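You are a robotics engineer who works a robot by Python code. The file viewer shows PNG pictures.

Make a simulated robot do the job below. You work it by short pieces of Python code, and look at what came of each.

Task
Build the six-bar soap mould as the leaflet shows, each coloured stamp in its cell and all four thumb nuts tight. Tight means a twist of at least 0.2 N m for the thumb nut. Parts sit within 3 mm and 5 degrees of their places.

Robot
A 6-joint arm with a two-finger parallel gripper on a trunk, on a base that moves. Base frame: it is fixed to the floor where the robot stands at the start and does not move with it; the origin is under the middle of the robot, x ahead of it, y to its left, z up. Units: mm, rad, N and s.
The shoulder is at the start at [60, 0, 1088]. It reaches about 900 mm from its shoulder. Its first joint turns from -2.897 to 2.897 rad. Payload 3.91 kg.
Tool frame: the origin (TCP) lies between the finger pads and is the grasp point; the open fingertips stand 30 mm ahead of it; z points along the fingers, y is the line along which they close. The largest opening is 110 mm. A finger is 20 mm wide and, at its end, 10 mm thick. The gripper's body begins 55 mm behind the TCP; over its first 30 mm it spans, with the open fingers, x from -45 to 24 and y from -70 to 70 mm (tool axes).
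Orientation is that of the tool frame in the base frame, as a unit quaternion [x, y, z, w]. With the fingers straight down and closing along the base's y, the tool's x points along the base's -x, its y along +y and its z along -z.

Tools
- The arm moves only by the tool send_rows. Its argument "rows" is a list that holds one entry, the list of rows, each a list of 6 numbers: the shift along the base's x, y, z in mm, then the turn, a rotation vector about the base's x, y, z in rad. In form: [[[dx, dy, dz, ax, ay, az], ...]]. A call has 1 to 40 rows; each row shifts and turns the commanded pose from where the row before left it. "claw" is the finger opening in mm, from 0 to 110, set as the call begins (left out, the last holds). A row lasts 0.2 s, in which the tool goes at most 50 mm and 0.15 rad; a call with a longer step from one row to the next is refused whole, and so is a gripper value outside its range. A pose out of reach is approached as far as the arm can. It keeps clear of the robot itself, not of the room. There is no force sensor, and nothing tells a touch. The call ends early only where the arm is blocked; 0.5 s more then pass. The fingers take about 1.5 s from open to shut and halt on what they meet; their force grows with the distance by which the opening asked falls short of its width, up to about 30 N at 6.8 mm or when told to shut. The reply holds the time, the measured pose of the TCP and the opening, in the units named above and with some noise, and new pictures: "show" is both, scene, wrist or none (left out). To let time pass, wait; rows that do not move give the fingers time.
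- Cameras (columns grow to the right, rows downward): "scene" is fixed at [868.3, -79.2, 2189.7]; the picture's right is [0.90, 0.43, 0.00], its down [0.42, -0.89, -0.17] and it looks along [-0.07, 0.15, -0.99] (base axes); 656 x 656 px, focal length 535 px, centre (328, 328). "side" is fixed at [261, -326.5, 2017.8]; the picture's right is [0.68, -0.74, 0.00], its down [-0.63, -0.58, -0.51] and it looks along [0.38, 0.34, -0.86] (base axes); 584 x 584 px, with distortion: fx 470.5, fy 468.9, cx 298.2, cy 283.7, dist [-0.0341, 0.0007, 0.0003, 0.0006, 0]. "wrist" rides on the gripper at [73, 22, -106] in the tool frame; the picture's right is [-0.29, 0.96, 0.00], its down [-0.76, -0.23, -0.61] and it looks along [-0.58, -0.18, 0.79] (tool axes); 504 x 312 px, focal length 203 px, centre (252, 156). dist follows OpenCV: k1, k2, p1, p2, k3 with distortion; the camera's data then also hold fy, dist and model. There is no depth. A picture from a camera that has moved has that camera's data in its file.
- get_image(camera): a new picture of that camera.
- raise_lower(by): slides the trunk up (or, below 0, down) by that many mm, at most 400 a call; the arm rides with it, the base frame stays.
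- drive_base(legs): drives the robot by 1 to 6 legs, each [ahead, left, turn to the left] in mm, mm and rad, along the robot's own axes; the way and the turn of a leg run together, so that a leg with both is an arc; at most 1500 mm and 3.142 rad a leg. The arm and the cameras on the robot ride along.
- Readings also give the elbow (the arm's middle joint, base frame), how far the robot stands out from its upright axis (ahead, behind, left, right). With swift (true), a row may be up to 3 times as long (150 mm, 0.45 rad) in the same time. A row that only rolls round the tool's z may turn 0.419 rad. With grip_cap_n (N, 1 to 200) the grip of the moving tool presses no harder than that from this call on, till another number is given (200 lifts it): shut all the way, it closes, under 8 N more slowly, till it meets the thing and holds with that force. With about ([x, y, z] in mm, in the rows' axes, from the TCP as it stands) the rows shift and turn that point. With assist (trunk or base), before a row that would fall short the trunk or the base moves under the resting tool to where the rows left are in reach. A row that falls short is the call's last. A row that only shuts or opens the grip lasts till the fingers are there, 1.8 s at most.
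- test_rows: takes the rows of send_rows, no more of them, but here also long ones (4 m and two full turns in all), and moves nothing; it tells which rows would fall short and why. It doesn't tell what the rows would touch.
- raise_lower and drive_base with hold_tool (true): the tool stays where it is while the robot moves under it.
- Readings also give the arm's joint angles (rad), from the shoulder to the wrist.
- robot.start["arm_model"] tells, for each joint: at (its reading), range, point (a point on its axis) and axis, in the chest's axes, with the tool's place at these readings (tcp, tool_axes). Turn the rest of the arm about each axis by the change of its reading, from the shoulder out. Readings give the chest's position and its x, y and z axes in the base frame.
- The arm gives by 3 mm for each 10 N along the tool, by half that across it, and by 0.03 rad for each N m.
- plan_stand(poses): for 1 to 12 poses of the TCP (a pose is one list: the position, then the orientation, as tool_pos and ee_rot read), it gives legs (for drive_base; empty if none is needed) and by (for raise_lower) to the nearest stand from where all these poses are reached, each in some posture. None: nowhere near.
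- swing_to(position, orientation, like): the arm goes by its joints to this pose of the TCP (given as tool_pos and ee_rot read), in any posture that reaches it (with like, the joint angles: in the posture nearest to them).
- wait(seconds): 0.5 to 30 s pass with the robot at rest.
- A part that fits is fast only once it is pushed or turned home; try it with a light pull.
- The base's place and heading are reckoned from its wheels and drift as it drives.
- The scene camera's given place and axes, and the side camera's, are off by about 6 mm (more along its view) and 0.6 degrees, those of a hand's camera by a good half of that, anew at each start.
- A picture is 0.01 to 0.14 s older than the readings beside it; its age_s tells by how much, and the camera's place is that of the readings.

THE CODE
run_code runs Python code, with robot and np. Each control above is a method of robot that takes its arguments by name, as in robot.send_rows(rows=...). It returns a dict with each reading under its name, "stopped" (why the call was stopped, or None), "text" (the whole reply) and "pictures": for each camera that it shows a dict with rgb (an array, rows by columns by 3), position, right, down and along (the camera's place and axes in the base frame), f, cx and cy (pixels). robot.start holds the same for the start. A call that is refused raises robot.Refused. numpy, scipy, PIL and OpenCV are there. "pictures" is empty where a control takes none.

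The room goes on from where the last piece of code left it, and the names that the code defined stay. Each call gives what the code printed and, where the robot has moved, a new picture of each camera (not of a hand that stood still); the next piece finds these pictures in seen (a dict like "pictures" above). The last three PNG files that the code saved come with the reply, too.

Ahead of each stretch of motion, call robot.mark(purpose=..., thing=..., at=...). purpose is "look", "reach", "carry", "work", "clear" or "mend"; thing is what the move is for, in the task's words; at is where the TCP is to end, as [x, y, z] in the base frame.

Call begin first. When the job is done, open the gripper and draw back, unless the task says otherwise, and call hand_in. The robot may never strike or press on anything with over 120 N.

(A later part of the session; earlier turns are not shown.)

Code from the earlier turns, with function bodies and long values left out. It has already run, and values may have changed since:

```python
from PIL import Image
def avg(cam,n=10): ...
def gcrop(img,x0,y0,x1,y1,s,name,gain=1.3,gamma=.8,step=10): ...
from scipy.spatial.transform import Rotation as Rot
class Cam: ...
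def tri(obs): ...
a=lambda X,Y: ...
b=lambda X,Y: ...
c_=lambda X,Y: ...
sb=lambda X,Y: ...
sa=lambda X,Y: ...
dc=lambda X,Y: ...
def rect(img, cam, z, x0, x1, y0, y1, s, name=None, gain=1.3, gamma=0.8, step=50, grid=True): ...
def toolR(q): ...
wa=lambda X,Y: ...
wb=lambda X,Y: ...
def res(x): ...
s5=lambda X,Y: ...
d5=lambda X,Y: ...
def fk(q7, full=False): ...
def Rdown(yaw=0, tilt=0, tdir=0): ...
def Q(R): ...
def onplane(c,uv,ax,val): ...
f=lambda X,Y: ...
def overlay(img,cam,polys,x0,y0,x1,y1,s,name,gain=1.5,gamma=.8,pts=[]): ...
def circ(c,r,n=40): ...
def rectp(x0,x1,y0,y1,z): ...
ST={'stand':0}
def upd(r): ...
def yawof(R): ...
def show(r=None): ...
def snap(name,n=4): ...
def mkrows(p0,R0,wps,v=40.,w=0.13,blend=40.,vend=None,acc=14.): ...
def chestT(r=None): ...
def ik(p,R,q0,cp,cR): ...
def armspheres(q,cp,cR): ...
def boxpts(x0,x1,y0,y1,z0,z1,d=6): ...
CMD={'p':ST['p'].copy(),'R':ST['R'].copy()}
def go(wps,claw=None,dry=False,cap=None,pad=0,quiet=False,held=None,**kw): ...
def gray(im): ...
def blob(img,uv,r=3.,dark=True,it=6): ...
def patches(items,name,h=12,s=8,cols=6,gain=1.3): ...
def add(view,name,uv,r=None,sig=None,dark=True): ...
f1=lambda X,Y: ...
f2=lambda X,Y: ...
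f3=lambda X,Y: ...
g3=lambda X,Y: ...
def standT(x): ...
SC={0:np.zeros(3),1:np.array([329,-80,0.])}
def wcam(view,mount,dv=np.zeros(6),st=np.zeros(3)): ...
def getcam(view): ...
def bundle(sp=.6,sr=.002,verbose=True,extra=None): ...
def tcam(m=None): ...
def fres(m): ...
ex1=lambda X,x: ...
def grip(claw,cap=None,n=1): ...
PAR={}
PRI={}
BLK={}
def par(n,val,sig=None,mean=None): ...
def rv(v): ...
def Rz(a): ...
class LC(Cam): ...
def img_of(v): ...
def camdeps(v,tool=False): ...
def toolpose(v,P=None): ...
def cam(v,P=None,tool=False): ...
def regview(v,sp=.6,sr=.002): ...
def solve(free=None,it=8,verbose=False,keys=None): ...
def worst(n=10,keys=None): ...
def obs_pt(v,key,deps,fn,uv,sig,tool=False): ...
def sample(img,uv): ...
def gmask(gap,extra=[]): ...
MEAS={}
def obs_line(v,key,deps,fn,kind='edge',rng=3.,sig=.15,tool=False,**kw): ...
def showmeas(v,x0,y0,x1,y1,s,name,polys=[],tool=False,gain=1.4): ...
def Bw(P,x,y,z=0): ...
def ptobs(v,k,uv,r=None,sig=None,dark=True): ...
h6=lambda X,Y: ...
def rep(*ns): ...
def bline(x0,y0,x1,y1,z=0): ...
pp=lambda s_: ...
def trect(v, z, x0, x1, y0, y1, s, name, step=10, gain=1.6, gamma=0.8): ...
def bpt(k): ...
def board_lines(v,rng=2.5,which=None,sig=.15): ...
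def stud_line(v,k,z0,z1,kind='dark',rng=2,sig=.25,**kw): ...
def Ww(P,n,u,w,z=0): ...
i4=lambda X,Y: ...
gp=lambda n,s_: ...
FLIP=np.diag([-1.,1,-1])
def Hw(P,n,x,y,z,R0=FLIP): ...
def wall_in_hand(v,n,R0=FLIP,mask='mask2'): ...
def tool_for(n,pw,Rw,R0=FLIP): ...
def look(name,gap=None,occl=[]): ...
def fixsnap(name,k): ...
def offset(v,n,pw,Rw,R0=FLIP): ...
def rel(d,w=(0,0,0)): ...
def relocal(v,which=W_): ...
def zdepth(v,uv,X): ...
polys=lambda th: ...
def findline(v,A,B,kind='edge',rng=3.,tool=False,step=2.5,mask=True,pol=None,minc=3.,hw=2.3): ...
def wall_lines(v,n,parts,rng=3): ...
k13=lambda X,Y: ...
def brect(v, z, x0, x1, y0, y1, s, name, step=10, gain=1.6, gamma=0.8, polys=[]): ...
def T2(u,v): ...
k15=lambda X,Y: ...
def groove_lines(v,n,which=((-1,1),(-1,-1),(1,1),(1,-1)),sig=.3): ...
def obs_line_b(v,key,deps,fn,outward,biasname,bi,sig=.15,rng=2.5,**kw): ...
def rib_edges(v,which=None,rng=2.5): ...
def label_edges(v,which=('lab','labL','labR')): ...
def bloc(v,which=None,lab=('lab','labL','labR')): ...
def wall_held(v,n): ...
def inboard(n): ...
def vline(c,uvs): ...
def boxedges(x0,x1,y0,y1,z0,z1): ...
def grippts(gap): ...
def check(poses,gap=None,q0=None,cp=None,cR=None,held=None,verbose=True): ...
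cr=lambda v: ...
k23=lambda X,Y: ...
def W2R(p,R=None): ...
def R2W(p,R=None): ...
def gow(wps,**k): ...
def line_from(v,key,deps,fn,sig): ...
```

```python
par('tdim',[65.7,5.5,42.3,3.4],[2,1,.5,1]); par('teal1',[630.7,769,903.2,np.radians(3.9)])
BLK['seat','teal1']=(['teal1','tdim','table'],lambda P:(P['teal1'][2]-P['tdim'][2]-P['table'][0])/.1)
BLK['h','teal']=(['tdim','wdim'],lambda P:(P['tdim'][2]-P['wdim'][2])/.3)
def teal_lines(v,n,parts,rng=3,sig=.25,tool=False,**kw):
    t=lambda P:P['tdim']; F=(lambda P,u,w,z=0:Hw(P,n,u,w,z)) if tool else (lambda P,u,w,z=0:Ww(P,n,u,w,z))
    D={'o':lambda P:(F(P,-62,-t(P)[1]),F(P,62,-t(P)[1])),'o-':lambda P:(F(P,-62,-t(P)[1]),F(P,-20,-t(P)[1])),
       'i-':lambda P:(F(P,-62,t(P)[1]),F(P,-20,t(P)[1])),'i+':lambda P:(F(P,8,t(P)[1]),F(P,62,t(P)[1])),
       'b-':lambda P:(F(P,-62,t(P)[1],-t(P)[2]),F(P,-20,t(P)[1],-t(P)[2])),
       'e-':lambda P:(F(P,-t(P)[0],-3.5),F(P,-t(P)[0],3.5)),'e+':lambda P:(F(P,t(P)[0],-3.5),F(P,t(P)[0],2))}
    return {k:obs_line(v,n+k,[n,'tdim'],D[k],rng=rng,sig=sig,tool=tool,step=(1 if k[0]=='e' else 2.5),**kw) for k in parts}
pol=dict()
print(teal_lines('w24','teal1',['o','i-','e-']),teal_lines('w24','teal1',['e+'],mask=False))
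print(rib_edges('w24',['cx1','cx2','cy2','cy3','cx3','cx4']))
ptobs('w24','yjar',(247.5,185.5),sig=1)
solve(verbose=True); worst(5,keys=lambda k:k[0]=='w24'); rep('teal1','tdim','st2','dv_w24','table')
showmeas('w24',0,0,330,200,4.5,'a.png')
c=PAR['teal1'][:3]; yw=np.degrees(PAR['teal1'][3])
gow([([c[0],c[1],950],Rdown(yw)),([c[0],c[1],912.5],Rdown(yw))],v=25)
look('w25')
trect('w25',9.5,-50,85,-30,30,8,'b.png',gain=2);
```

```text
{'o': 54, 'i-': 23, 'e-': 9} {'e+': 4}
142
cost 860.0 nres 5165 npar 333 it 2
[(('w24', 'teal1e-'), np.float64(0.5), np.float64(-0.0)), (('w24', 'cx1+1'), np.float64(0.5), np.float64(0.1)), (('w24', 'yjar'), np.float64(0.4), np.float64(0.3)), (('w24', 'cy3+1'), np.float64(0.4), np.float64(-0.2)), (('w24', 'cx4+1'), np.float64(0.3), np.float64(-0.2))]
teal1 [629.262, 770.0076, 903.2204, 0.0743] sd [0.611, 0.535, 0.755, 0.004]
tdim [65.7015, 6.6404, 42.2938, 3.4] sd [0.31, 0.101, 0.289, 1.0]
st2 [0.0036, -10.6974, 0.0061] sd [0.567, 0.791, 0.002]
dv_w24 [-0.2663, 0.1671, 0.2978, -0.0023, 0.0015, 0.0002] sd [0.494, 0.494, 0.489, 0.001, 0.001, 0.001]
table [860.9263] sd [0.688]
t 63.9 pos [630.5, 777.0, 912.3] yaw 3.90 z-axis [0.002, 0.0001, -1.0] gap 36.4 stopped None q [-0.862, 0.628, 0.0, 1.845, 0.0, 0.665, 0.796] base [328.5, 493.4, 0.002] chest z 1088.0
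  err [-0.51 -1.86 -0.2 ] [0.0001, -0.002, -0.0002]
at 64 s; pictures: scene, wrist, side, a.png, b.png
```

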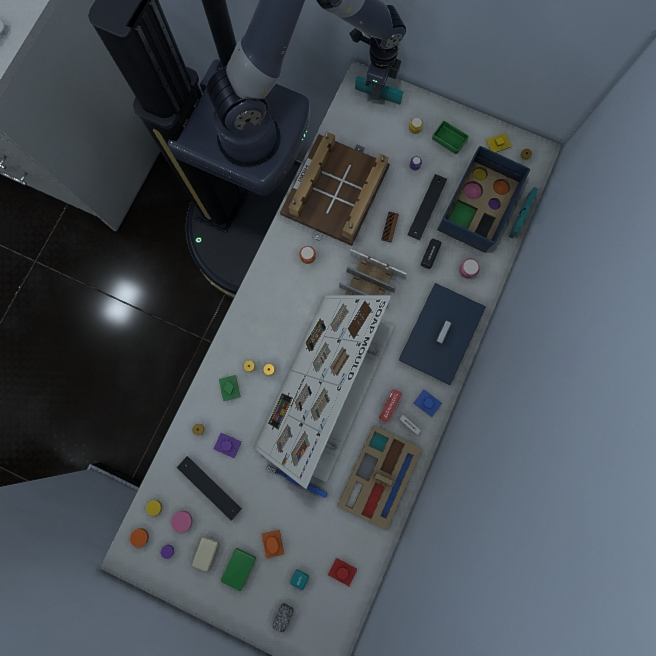

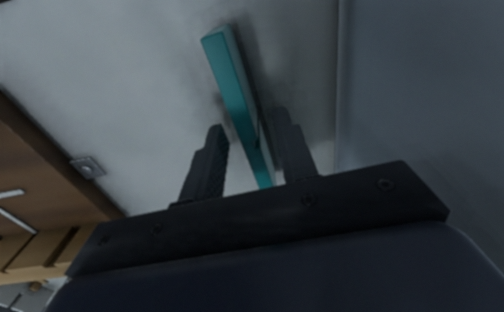

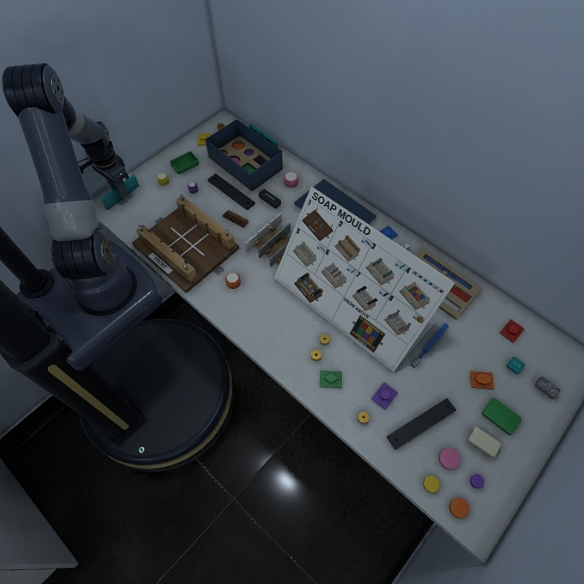

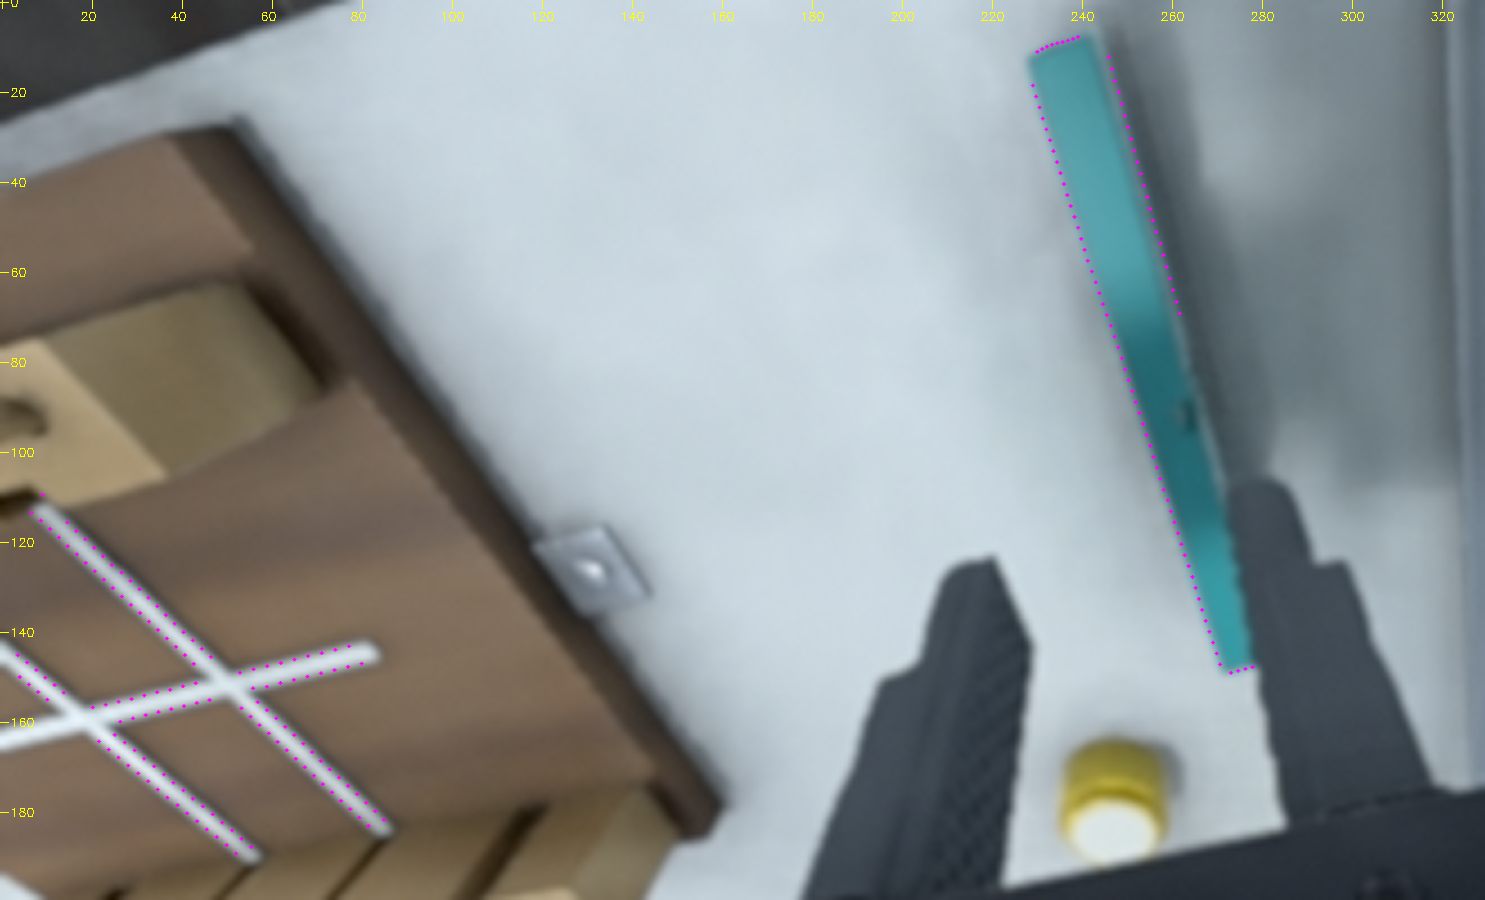

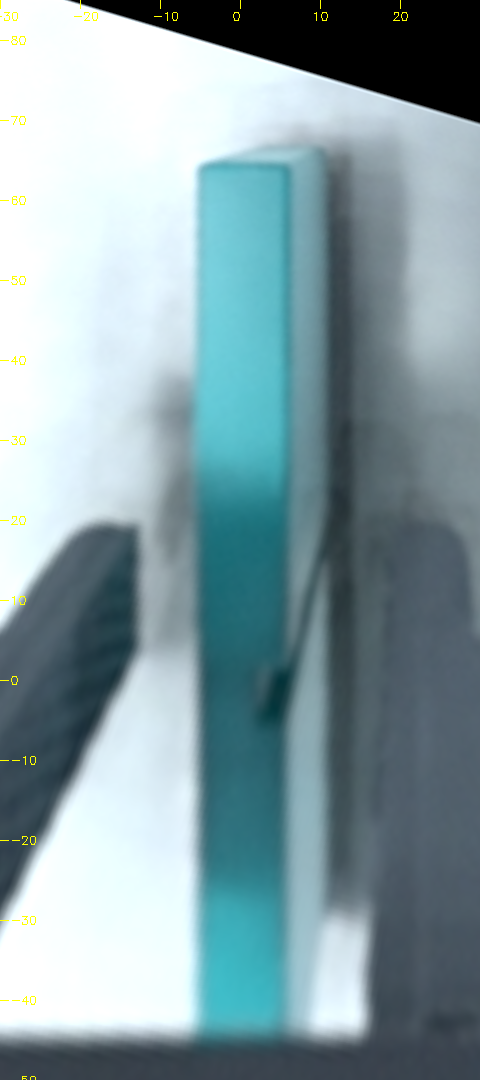

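```python
BLK.pop(('w24','teal1i-')); PAR['tdim'][1]=5.6; PAR['teal1'][1]-=1
grip(0); look('w26')
TEAL=dict(pol=[.5,-.25,-.25])
print(teal_lines('w25','teal1',['o','e-'],rng=3),teal_lines('w25','teal1',['i-'],rng=2.5,pol=None,minc=1.5,mask=False))
def tgroove(v,n,tool=False,rng=2.5):
    F=(lambda P,u,w,z=0:Hw(P,n,u,w,z)) if tool else (lambda P,u,w,z=0:Ww(P,n,u,w,z))
    return [obs_line(v,n+'g%d'%s_,[n,'tdim'],(lambda s_:lambda P:(F(P,s_*P['tdim'][3],2.8),F(P,s_*P['tdim'][3],4.6)))(s_),rng=rng,sig=.4,mask=False,step=.7,minc=.7,tool=tool) for s_ in(1,-1)]
solve(free=['teal1','dv_w25','tdim']); print(tgroove('w25','teal1'))
solve(verbose=True); worst(5,keys=lambda k:k[0] in('w24','w25')); rep('teal1','tdim','dv_w25')
p4,R4=toolpose('w25'); h0=R4.T@(PAR['teal1'][:3]-p4); w0=Rot.from_matrix(R4.T@Rz(PAR['teal1'][3])@FLIP.T).as_rotvec(); print(h0,w0)
par('h3',[h0[0],0,h0[2],0,w0[1],0],[.5,.4,.4,.004,.003,.01])
print(teal_lines('w26','h3',['o-','i-','e-'],tool=True,mask=False,minc=1.5)); solve(free=['h3']); rep('h3')
Image.fromarray(np.hstack([overlay(img_of(v),cam(v,tool=t),[[F(PAR,n_,u,w,z) for u,w in((-PAR['tdim'][0],-PAR['tdim'][1]),(PAR['tdim'][0],-PAR['tdim'][1]),(PAR['tdim'][0],PAR['tdim'][1]),(-PAR['tdim'][0],PAR['tdim'][1]),(-PAR['tdim'][0],-PAR['tdim'][1]))] for z in(0,-42.3)],185,10,300,200,6,None,gain=2) for v,t,F,n_ in(('w25',False,Ww,'teal1'),('w26',True,Hw,'h3'))])).save('a.png')
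tp,tR=tool_for('h3',Bw(PAR,0,-80,42.3*2+5),Rz(PAR['board'][3])); print(tp,yawof(tR))
pw=R2W(CMD['p']); wps=[([pw[0],pw[1],1005],Rdown(4)),([645,480,1005],Rdown(1)),(tp+[0,0,12],Rdown(yawof(tR))),(tp,Rdown(yawof(tR)))]
gow(wps,dry=True,blend=40);
```

```text
t 64.6 pos [631.3, 778.8, 911.7] yaw 3.90 z-axis [0.002, 0.0001, -1.0] gap 11.0 stopped None q [-0.864, 0.63, 0.0, 1.841, -0.002, 0.67, 0.799] base [328.5, 493.4, 0.002] chest z 1088.0
{'o': 56, 'e-': 14} {'i-': 29}
[3, 3]
cost 878.6 nres 5247 npar 339 it 3
[(('w25', 'teal1g-1'), np.float64(1.8), np.float64(0.1)), (('w25', 'teal1e-'), np.float64(0.8), np.float64(-0.1)), (('w25', 'teal1g1'), np.float64(0.5), np.float64(0.2)), (('w24', 'teal1e-'), np.float64(0.5), np.float64(0.0)), (('w24', 'cx1+1'), np.float64(0.5), np.float64(0.1))]
teal1 [629.335, 769.0687, 903.4391, 0.0757] sd [0.604, 0.501, 0.719, 0.003]
tdim [65.8206, 5.2948, 42.3337, 3.3857] sd [0.303, 0.066, 0.286, 0.138]
dv_w25 [-0.1415, -0.7764, -0.4816, -0.0001, 0.0, -0.0001] sd [0.388, 0.399, 0.383, 0.002, 0.002, 0.002]
[-0.8   0.35  7.52] [ 0.  0. -0.]
{'o-': 32, 'i-': 32, 'e-': 14}
h3 [-0.437, 0.0602, 7.5033, 0.0, 0.0008, -0.0042] sd [0.063, 0.183, 0.372, 0.004, 0.003, 0.004]
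[650.67 388.02 976.19] 0.2807354922022205
every row is in reach
n 15 ikerr 0.0 arm-leaf 229 grip-leaf 201 back 449 left 8 zmin 896.4 
 q min [-0.86  0.15  0.    1.81  0.    0.71 -0.35] 
 q max [0.36 0.59 0.   2.14 0.   0.91 0.8 ] end [ 0.36  0.28  0.    2.11  0.    0.75 -0.35]
at 65 s; pictures: scene, wrist, side, a.png
```

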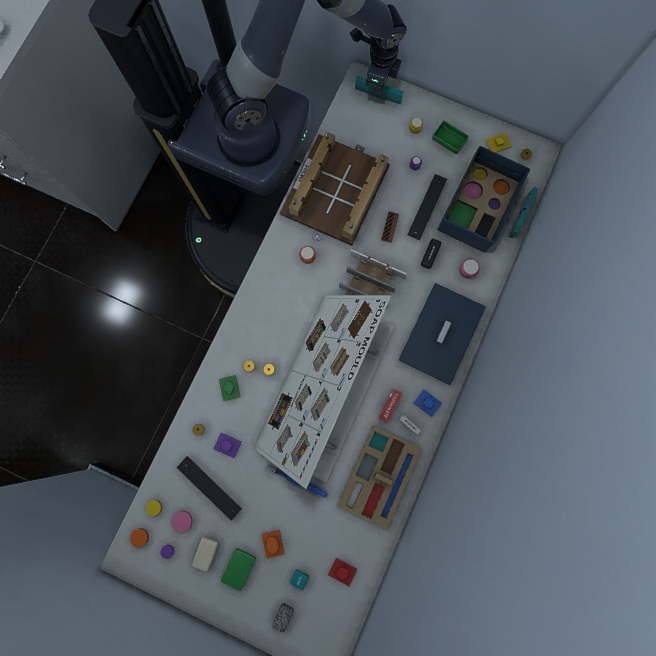

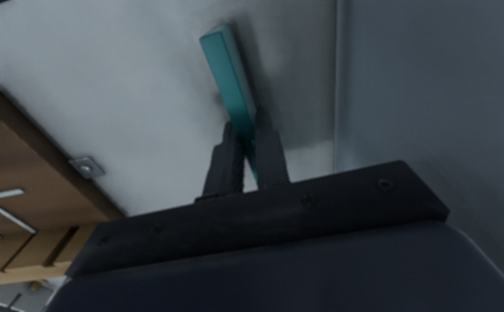

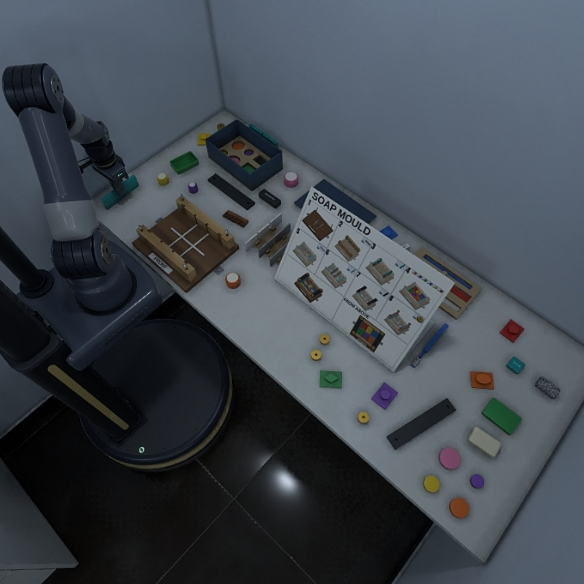

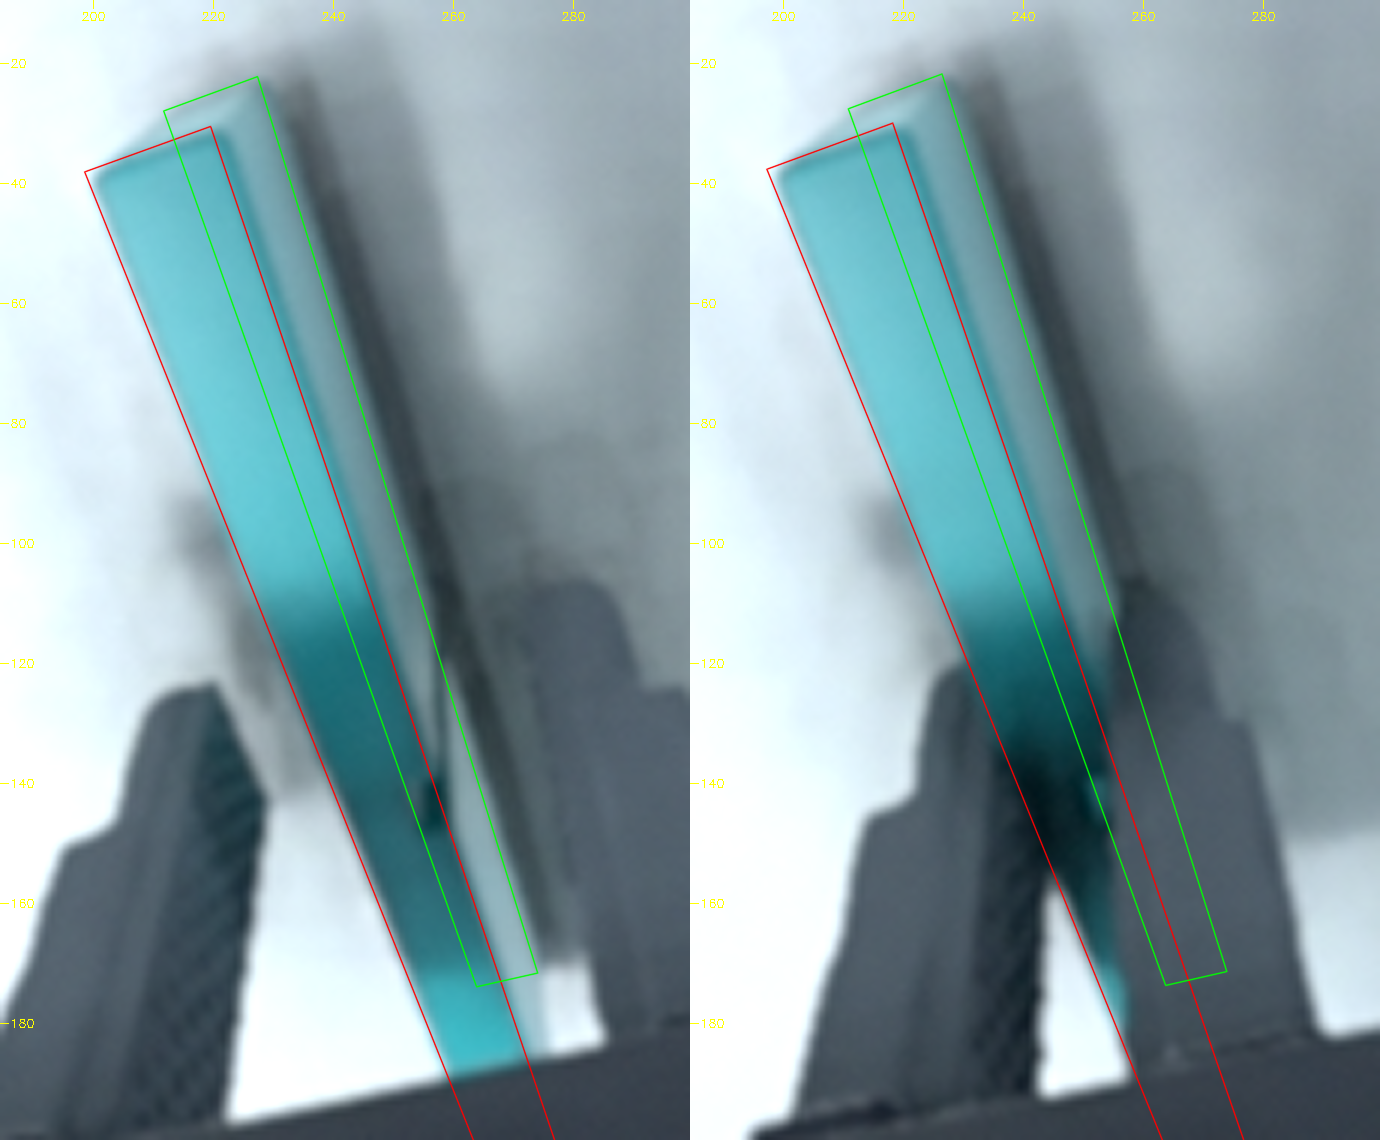

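```python
for k in(('w25','teal1i-'),('w26','h3i-')): BLK.pop(k); MEAS.pop(k)
PRI['tdim'][0][1]=5.7; PRI['tdim'][1][1]=.1
solve(free=['h3','tdim','teal1','dv_w25']); rep('h3','tdim')
tp,tR=tool_for('h3',Bw(PAR,0,-80,42.3*2+5),Rz(PAR['board'][3]))
robot.mark(purpose='carry',thing='end wall',at=W2R(tp-[0,0,47]).tolist())
gow([([pw[0],pw[1]-2,1003],Rdown(4)),([648,440,1005],Rdown(1)),(tp+[0,0,8],Rdown(yawof(tR))),(tp,Rdown(yawof(tR)))],blend=40)
tealbox=lambda n:np.array([Hw(PAR,n,u,w,z) for u in(-67,67) for w in(-6.5,6.5) for z in(0,-43)])
look('w27',occl=[tealbox('h3')])
print(bloc('w27',lab=None))
d,w=offset('w27','h3',Bw(PAR,0,-80,42.3*2+5),Rz(PAR['board'][3]))
showmeas('w27',100,0,504,220,3.5,'a.png')
brect('w27',42.3,-100,80,-115,-45,7,'b.png',gain=2);
```

```text
h3 [-0.4677, 0.0964, 7.5534, -0.0001, 0.0008, 0.0033] sd [0.152, 0.232, 0.391, 0.004, 0.003, 0.005]
tdim [65.8489, 5.694, 42.3024, 3.3828] sd [0.14, 0.098, 0.25, 0.137]
t 68.8 pos [649.0, 396.1, 975.9] yaw 0.23 z-axis [0.004, 0.002, -1.0] gap 11.0 stopped None q [0.354, 0.274, 0.0, 2.11, 0.005, 0.756, -0.363] base [328.5, 493.4, 0.002] chest z 1087.7
  err [-1.11 -0.86 -0.34] [0.002, -0.004, -0.002]
(250, 0)
to go [1.87 0.42 0.14] rot [-0.003, 0.0037, -0.0009]
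at 69 s; pictures: scene, wrist, side, a.png, b.png
```

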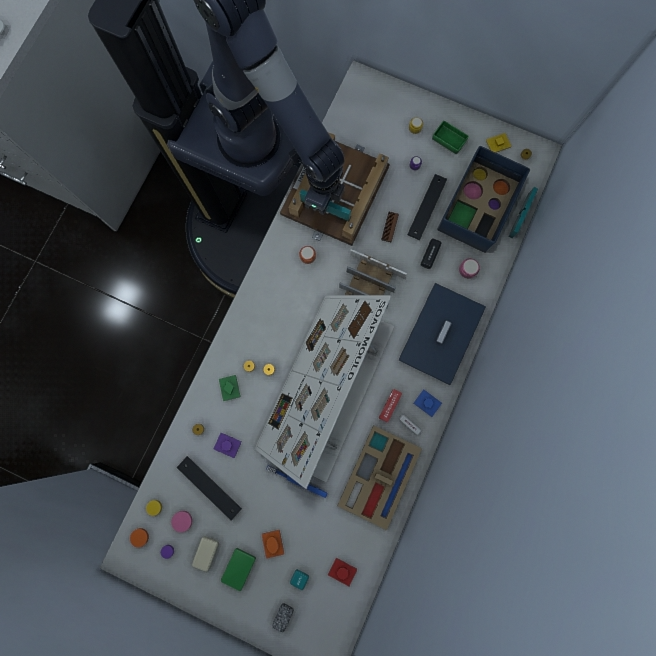

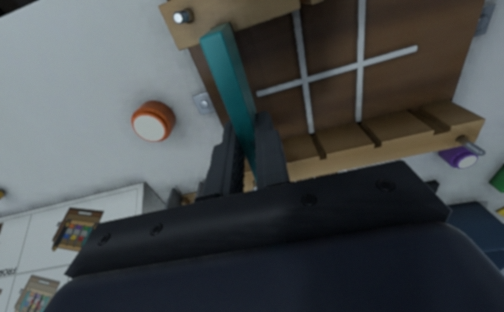

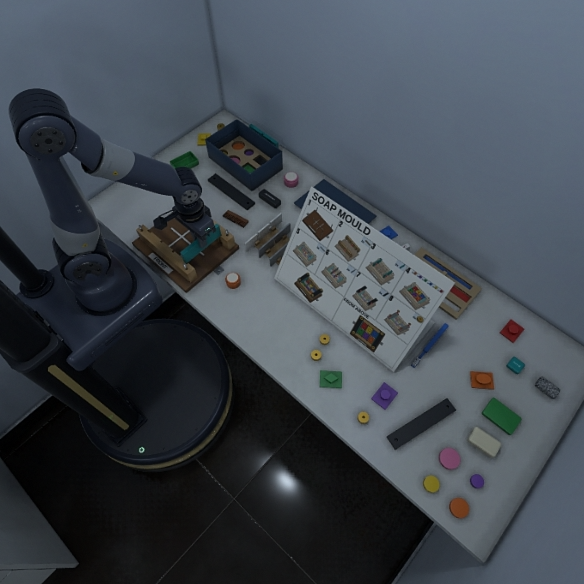

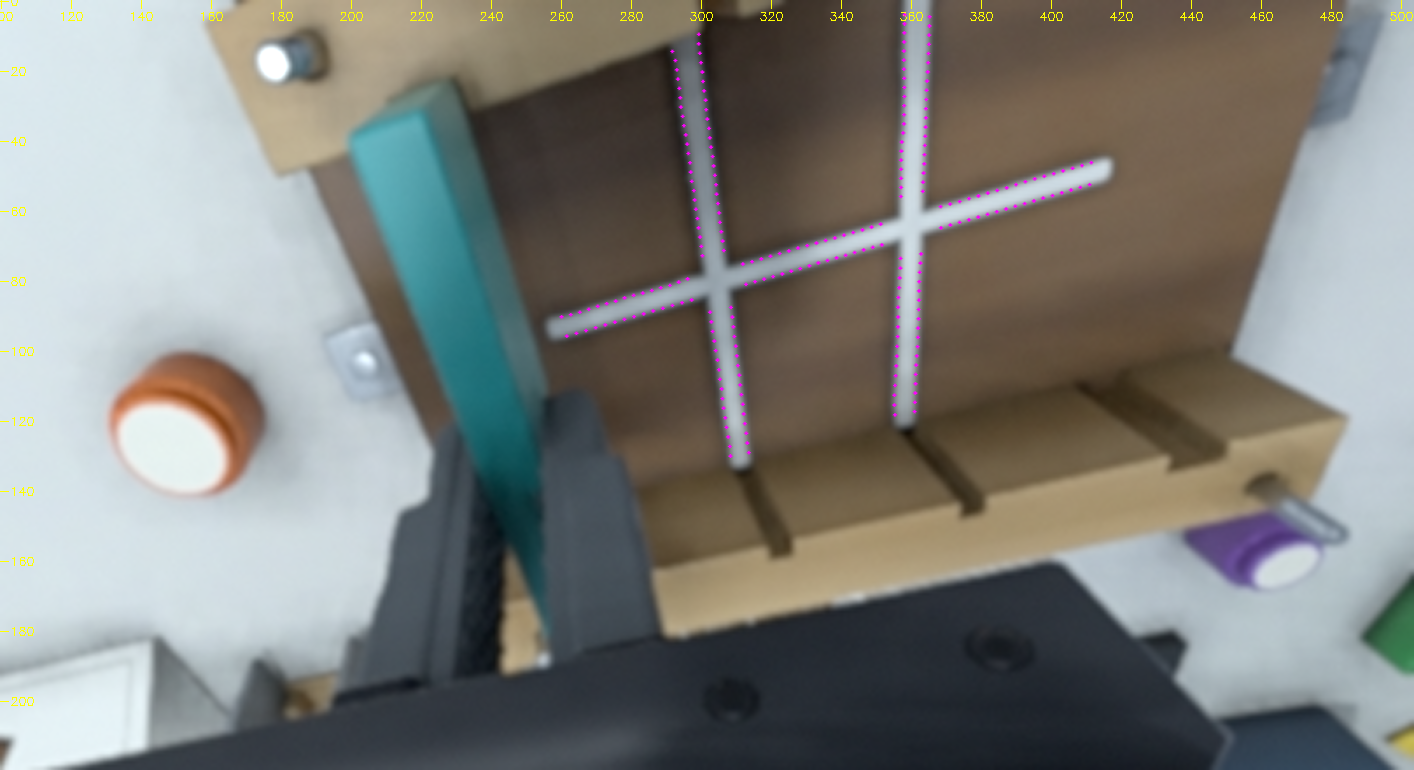

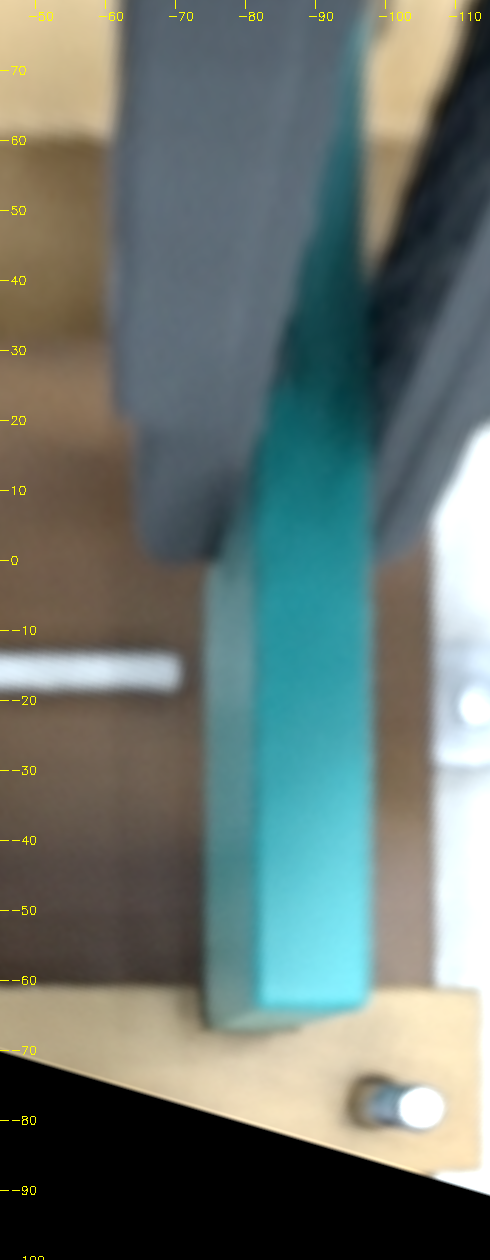

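```python
def cmd_for(v,n,pw,Rw,R0=FLIP):
    """commanded pose that puts the held part at (pw,Rw), using the measured tool pose of view v (taken at the present command)"""
    pt,Rt=toolpose(v); tp,tR=tool_for(n,np.array(pw),Rw,R0); Rs=Rz(PAR['st%d'%ST['stand']][2])
    return CMD['p']+Rs.T@(tp-pt), Rs.T@tR@Rt.T@Rs@CMD['R']
def Ry(a): return rv([0,a,0])
def part_by_corner(xN,y,zN,th,half,H,yaw=0.):
    # near bottom corner (u=-half) at board (xN,y,zN) in a frame turned by yaw; far end raised by th
    Rb=Rz(PAR['board'][3]+yaw); Rw=Rb@Ry(-th); N=PAR['board'][:3]+Rb@np.array([xN,y,zN]); return N+Rw@np.array([half,0,H]),Rw
hl,H=PAR['tdim'][0],42.3
wps=[cmd_for('w27','h3',*part_by_corner(x,-80,z,th,hl,H)) for x,z,th in((-64.6,46.5,.05),(-64.6,38.5,.05),(-66.6,38,.05),(-66.6,37,0),(-65.9,28,0))]
for p,R in wps: print(p-CMD['p'])
go(wps,v=4,w=.02,blend=.7,vend=3)
look('w28',occl=[tealbox('h3')])
print(bloc('w28',lab=None)); d,w=offset('w28','h3',Bw(PAR,0,-80,42.3+28),Rz(PAR['board'][3]))
Image.fromarray(np.hstack([trect(v,7.5,-20,85,-30,30,8,None,gain=2) for v in('w27','w28')])).save('a.png')
```

```text
[0.57 0.42 2.55]
[ 0.57  0.42 -5.45]
[-1.43  0.42 -5.95]
[  1.15   0.43 -10.16]
[  1.85   0.43 -19.16]
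t 71.2 pos [650.3, 398.6, 958.8] yaw 0.46 z-axis [0.014, -0.0099, -0.9999] gap 11.1 stopped None q [0.342, 0.323, 0.0, 2.133, -0.005, 0.67, -0.344] base [328.5, 493.4, 0.002] chest z 1087.7
  err [-1.66  1.22  1.72] [-0.007, -0.0177, 0.003]
(272, 0)
to go [-0.02 -1.5  -0.92] rot [0.0067, 0.0111, -0.0035]
at 71 s; pictures: scene, wrist, side, a.png
```

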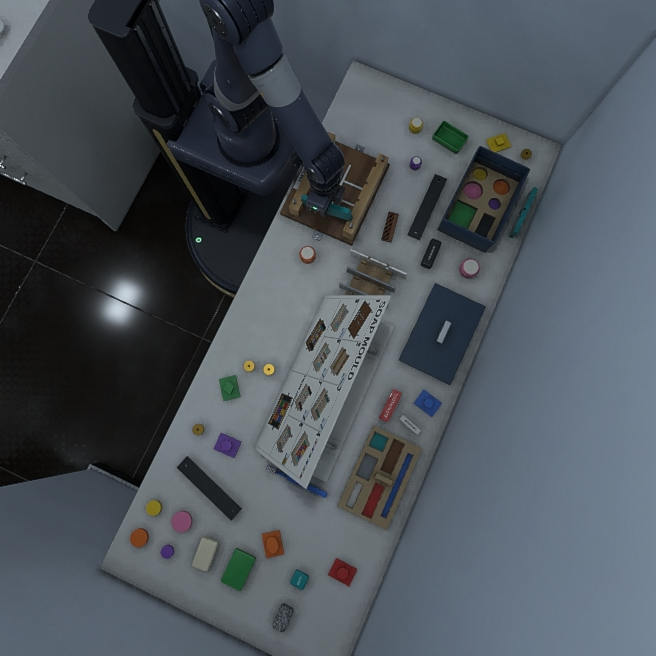

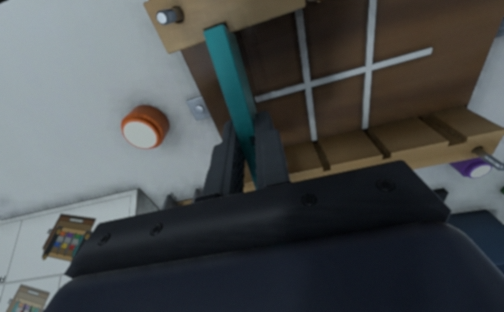

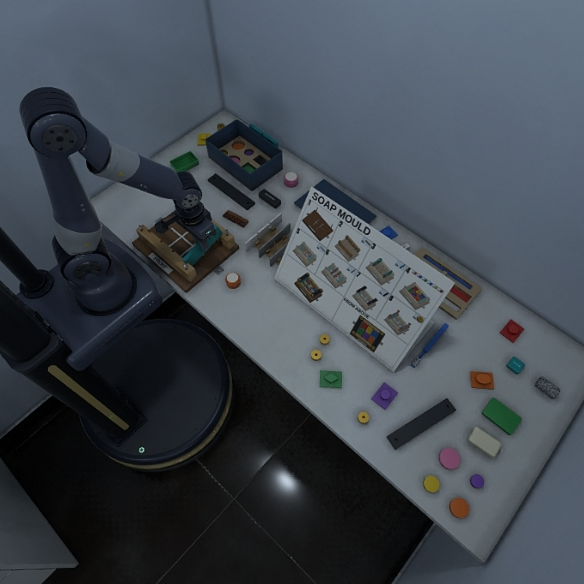

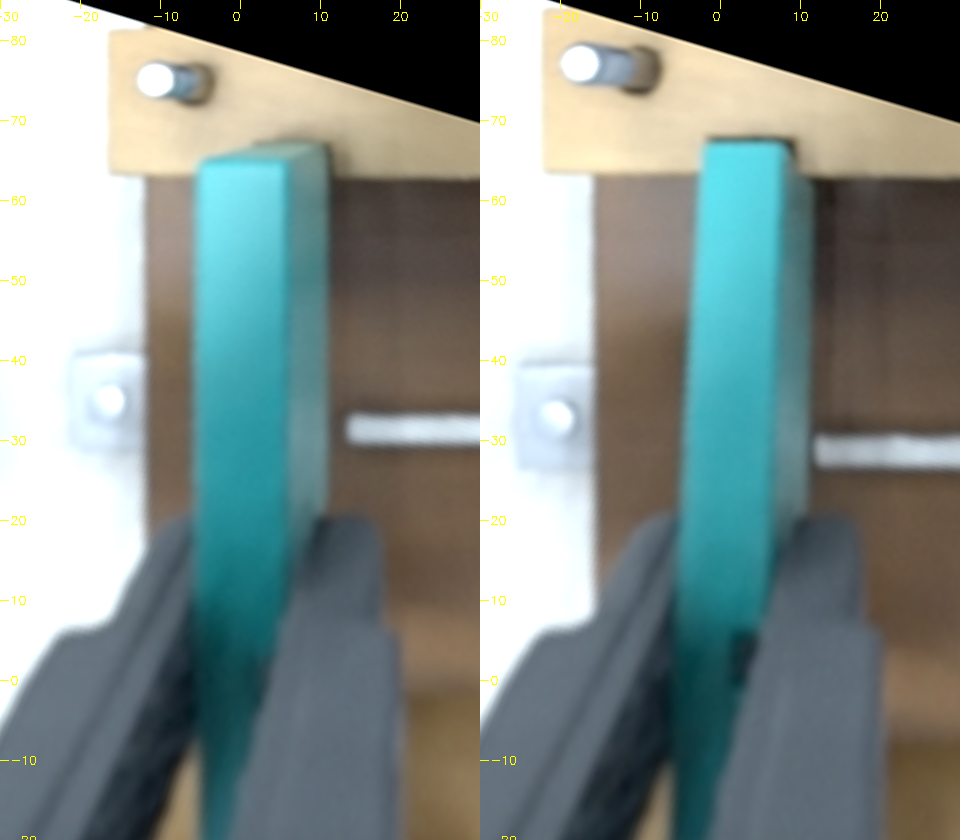

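```python
fixsnap('S28','S'); fixsnap('D28','D')
def gro(n,s_,z=0):
    return [Ww(PAR,n,s_*u,w,z) for u,w in((66,16),(73.3,16),(73.3,10.8),(86.7,10.8),(86.7,16),(94,16))]
pl=[gro('wallB',-1),gro('wallF',1)]
Image.fromarray(np.hstack([overlay(img_of('S28'),cam('S'),pl,290,185,365,245,11,None,gain=1.8),overlay(img_of('D28'),cam('D'),pl,170,215,240,275,11,None,gain=1.8)])).save('a.png')
# refit the pose in the hand
par('h3b',PAR['h3']+[4,0,0,0,-.15,0],[5,.3,3,.004,.3,.01])
print(teal_lines('w28','h3b',['o-','e-'],tool=True,mask=False,rng=6)); solve(free=['h3b']); print(teal_lines('w28','h3b',['o-','e-'],tool=True,mask=False,rng=3))
obs_pt('w28','tg',['h3b'],lambda P:Hw(P,'h3b',-3.4,2.2,0),cam('w28',tool=True).proj([85-633/8,-30+(735-480)/8,7.5]),.7,tool=True)
obs_pt('w28','tg2',['h3b'],lambda P:Hw(P,'h3b',3.4,2.2,0),cam('w28',tool=True).proj([85-685/8,-30+(735-480)/8,7.5]),.7,tool=True)
solve(free=['h3b']); rep('h3b','h3')
pt,Rt=toolpose('w28'); toB=lambda X:Rz(-PAR['board'][3])@(X-PAR['board'][:3])
for u in(-65.85,65.85):
    for z in(0,-42.3): print(u,z,toB(pt+Rt@Hw(PAR,'h3b',u,0,z)))
tb=lambda n:[[Hw(PAR,n,u,w,z) for u,w in((-65.85,-5.7),(65.85,-5.7),(65.85,5.7),(-65.85,5.7),(-65.85,-5.7))] for z in(0,-42.3)]
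overlay(img_of('w28'),cam('w28',tool=True),tb('h3b'),140,0,330,200,6,'b.png',gain=2)
brect('w28',42.3,-90,80,-120,110,6,'c.png',gain=2);
```

```text
{'o-': 32, 'e-': 13}
{'o-': 32, 'e-': 13}
h3b [2.6964, -0.2338, 7.0977, 0.0002, -0.2034, 0.0113] sd [0.501, 0.193, 0.963, 0.004, 0.044, 0.008]
h3 [-0.4677, 0.0964, 7.5534, -0.0001, 0.0008, 0.0033] sd [0.152, 0.232, 0.391, 0.004, 0.003, 0.005]
-65.85 0 [-67.46 -78.65  57.58]
-65.85 -42.3 [-58.43 -78.93  16.26]
65.85 0 [ 61.2  -79.05  85.71]
65.85 -42.3 [ 70.23 -79.33  44.38]
at 71 s; pictures: a.png, b.png, c.png
```

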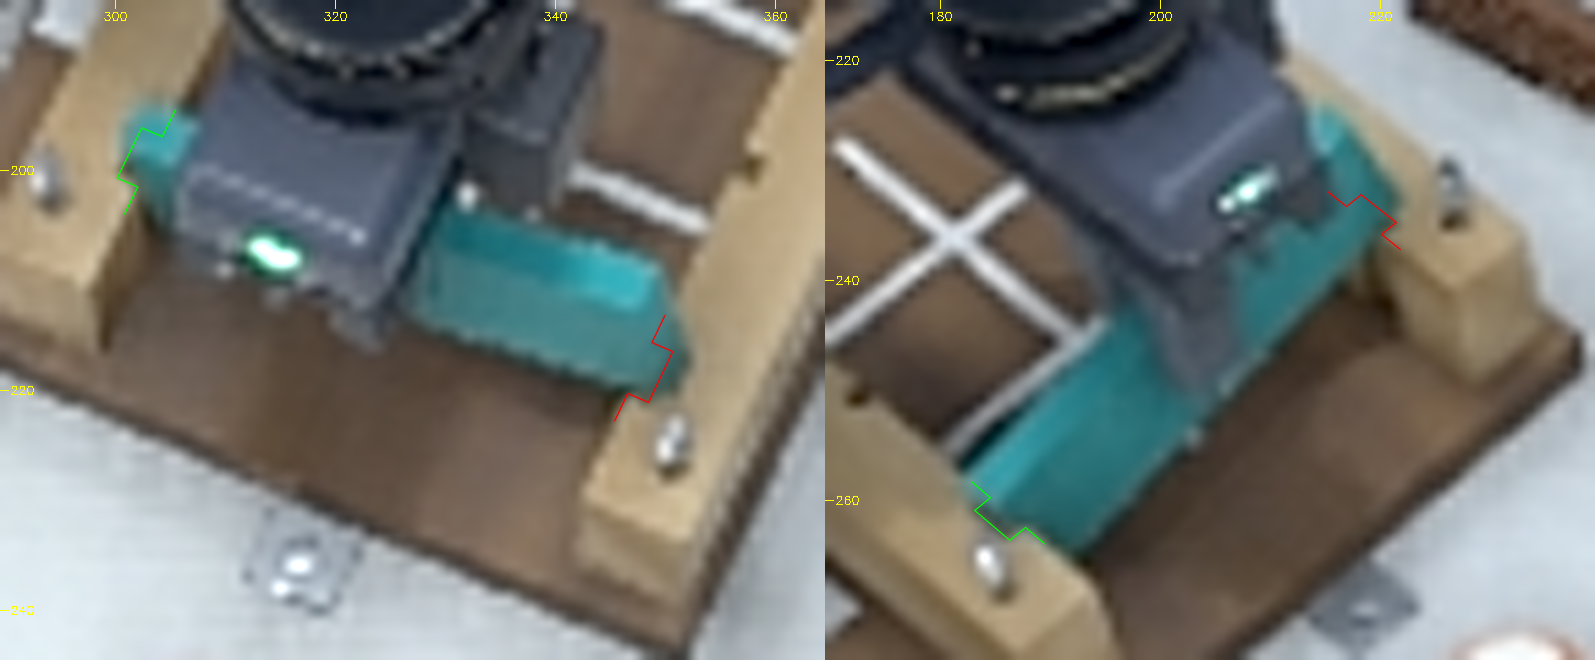

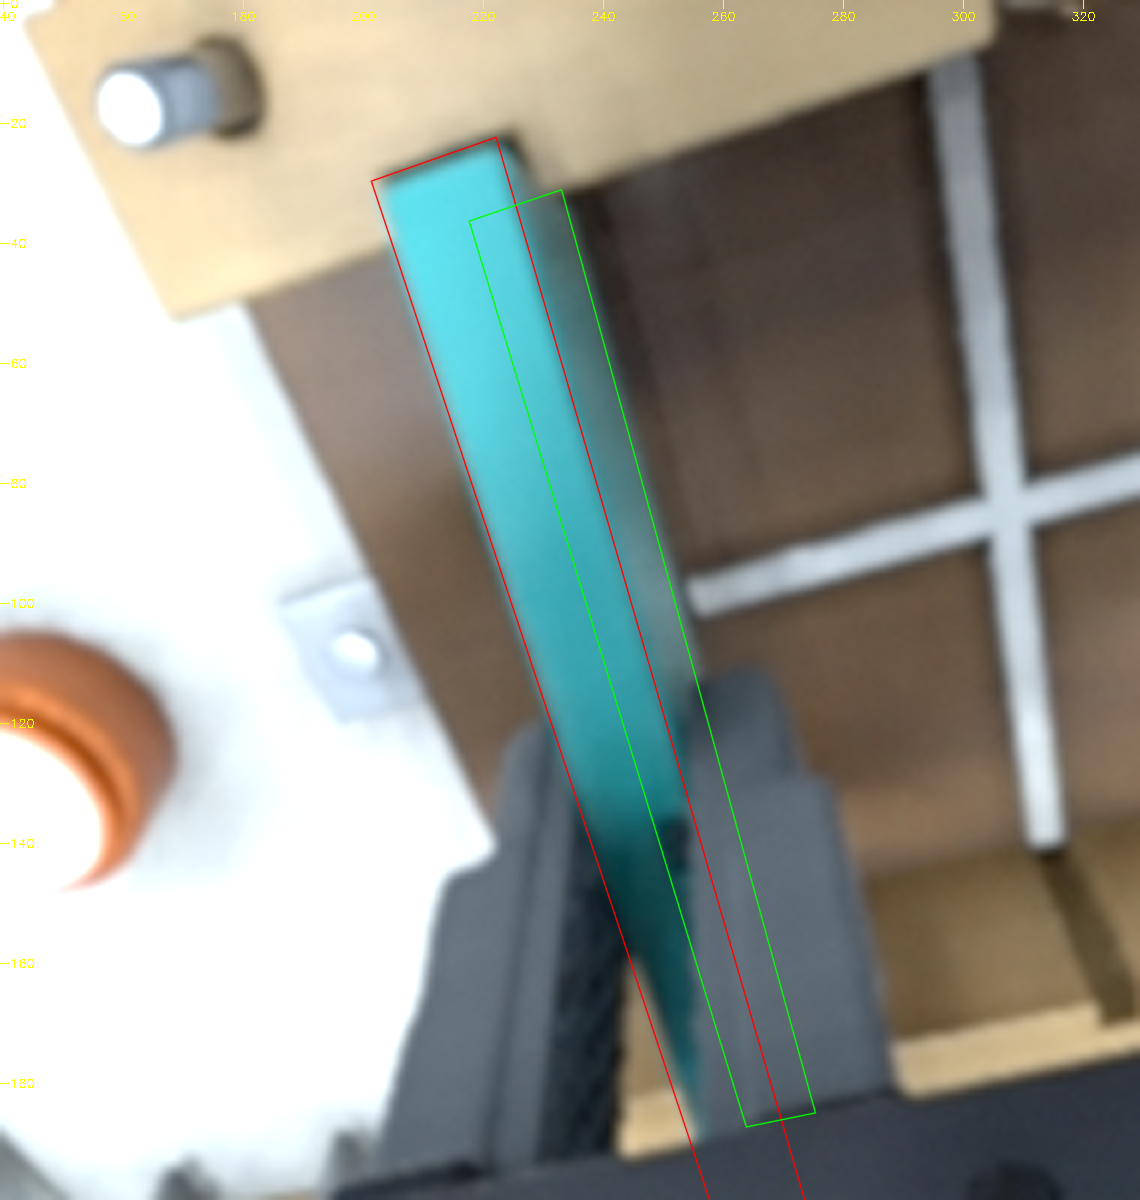

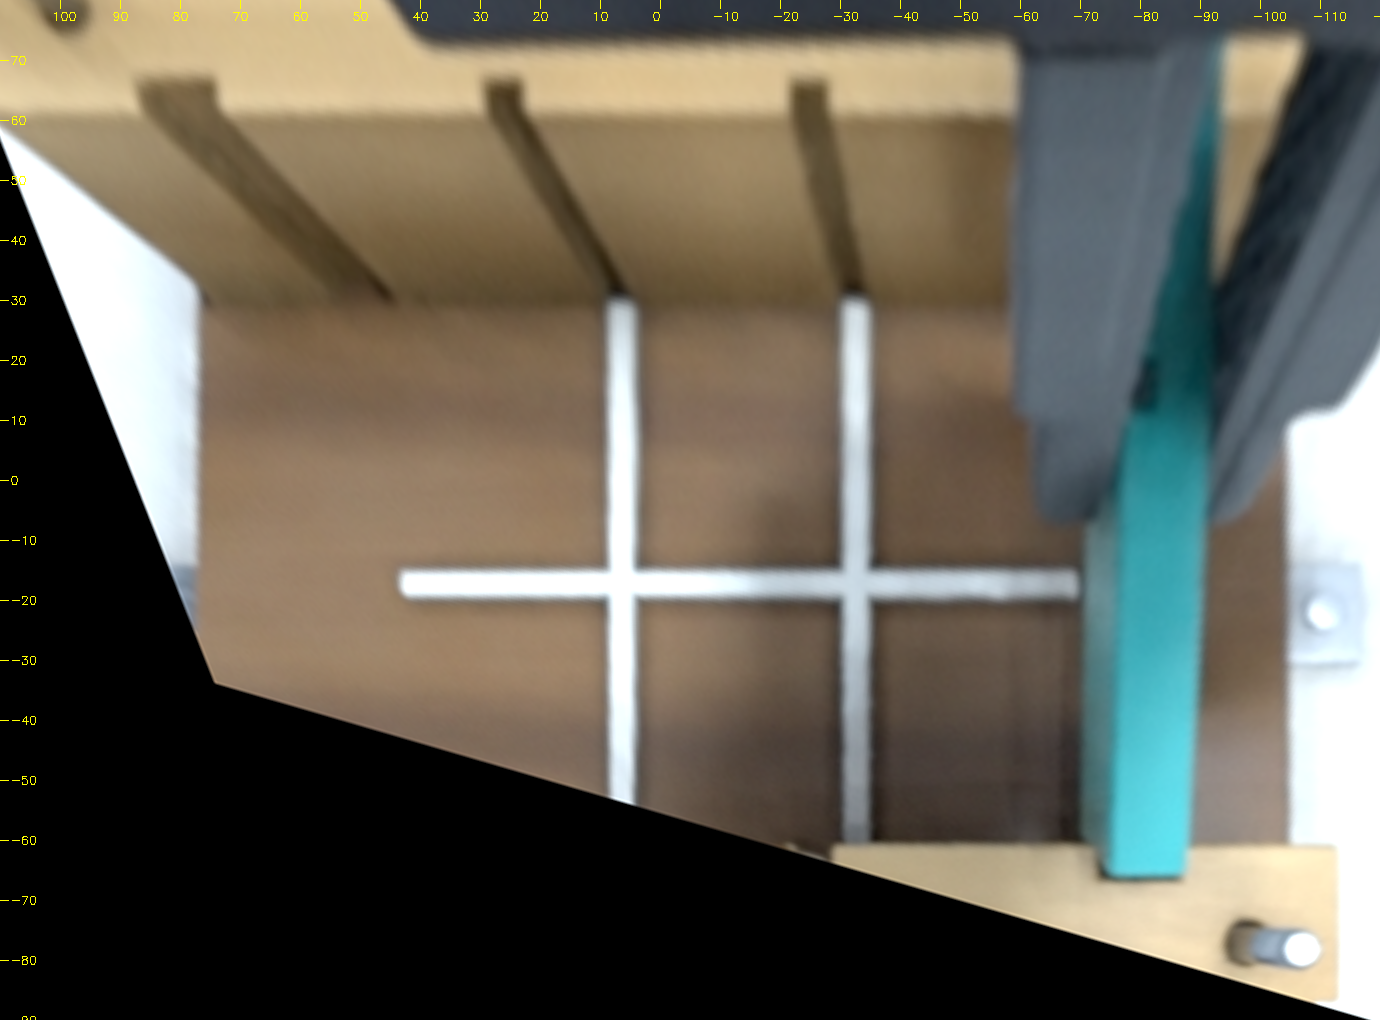

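```python
def held_world(P,v,n,u,w,z,R0=FLIP):
    pt,Rt=toolpose(v,P); return pt+Rt@Hw(P,n,u,w,z,R0)
def fixed_line(fv,v,n,key,A,B,rng=2.,sig=.2,**kw):
    return obs_line(fv,n+key,camdeps(v)[1:]+[n],lambda P:(held_world(P,v,n,*A),held_world(P,v,n,*B)),rng=rng,sig=sig,step=1.5,**kw)
print(fixed_line('S28','w28','h3b','ti',(20,5.7,0),(58,5.7,0)),fixed_line('S28','w28','h3b','bo',(10,-5.7,-42.3),(55,-5.7,-42.3)),fixed_line('D28','w28','h3b','bo',(-45,-5.7,-42.3),(55,-5.7,-42.3)),fixed_line('D28','w28','h3b','ti',(-62,5.7,0),(-20,5.7,0)))
BLK['c','h3b']=(['h3b'],lambda P:(held_world(P,'w28','h3b',64,0,-42.3)[2]-P['board'][2]-42.3)/.7)
solve(free=['h3b']); rep('h3b'); worst(8,keys=lambda k:'h3b' in k[1] or k[1] in('tg','tg2'))
for u in(-65.85,65.85):
    for z in(0,-42.3): print(u,z,toB(held_world(PAR,'w28','h3b',u,0,z)))
```

```text
8 11 23 7
h3b [2.697, -0.1378, 7.9474, 0.0072, -0.209, 0.0041] sd [0.108, 0.12, 0.305, 0.004, 0.007, 0.003]
Traceback (most recent call last):
  File "code57", line 8, in <module>
    solve(free=['h3b']); rep('h3b'); worst(8,keys=lambda k:'h3b' in k[1] or k[1] in('tg','tg2'))
                                     ~~~~~^^^^^^^^^^^^^^^^^^^^^^^^^^^^^^^^^^^^^^^^^^^^^^^^^^^^^^
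  File "code24", line 54, in worst
    l=[(np.sqrt(np.mean(np.atleast_1d(fn(PAR))**2)),np.mean(fn(PAR)),k) for k,(d,fn) in BLK.items() if keys is None or keys(k)]
                                                                                                                       ~~~~^^^
  File "code57", line 8, in <lambda>
    solve(free=['h3b']); rep('h3b'); worst(8,keys=lambda k:'h3b' in k[1] or k[1] in('tg','tg2'))
                                                           ^^^^^^^^^^^^^
TypeError: argument of type 'int' is not iterable
at 71 s; pictures: none, as the robot has not moved
```

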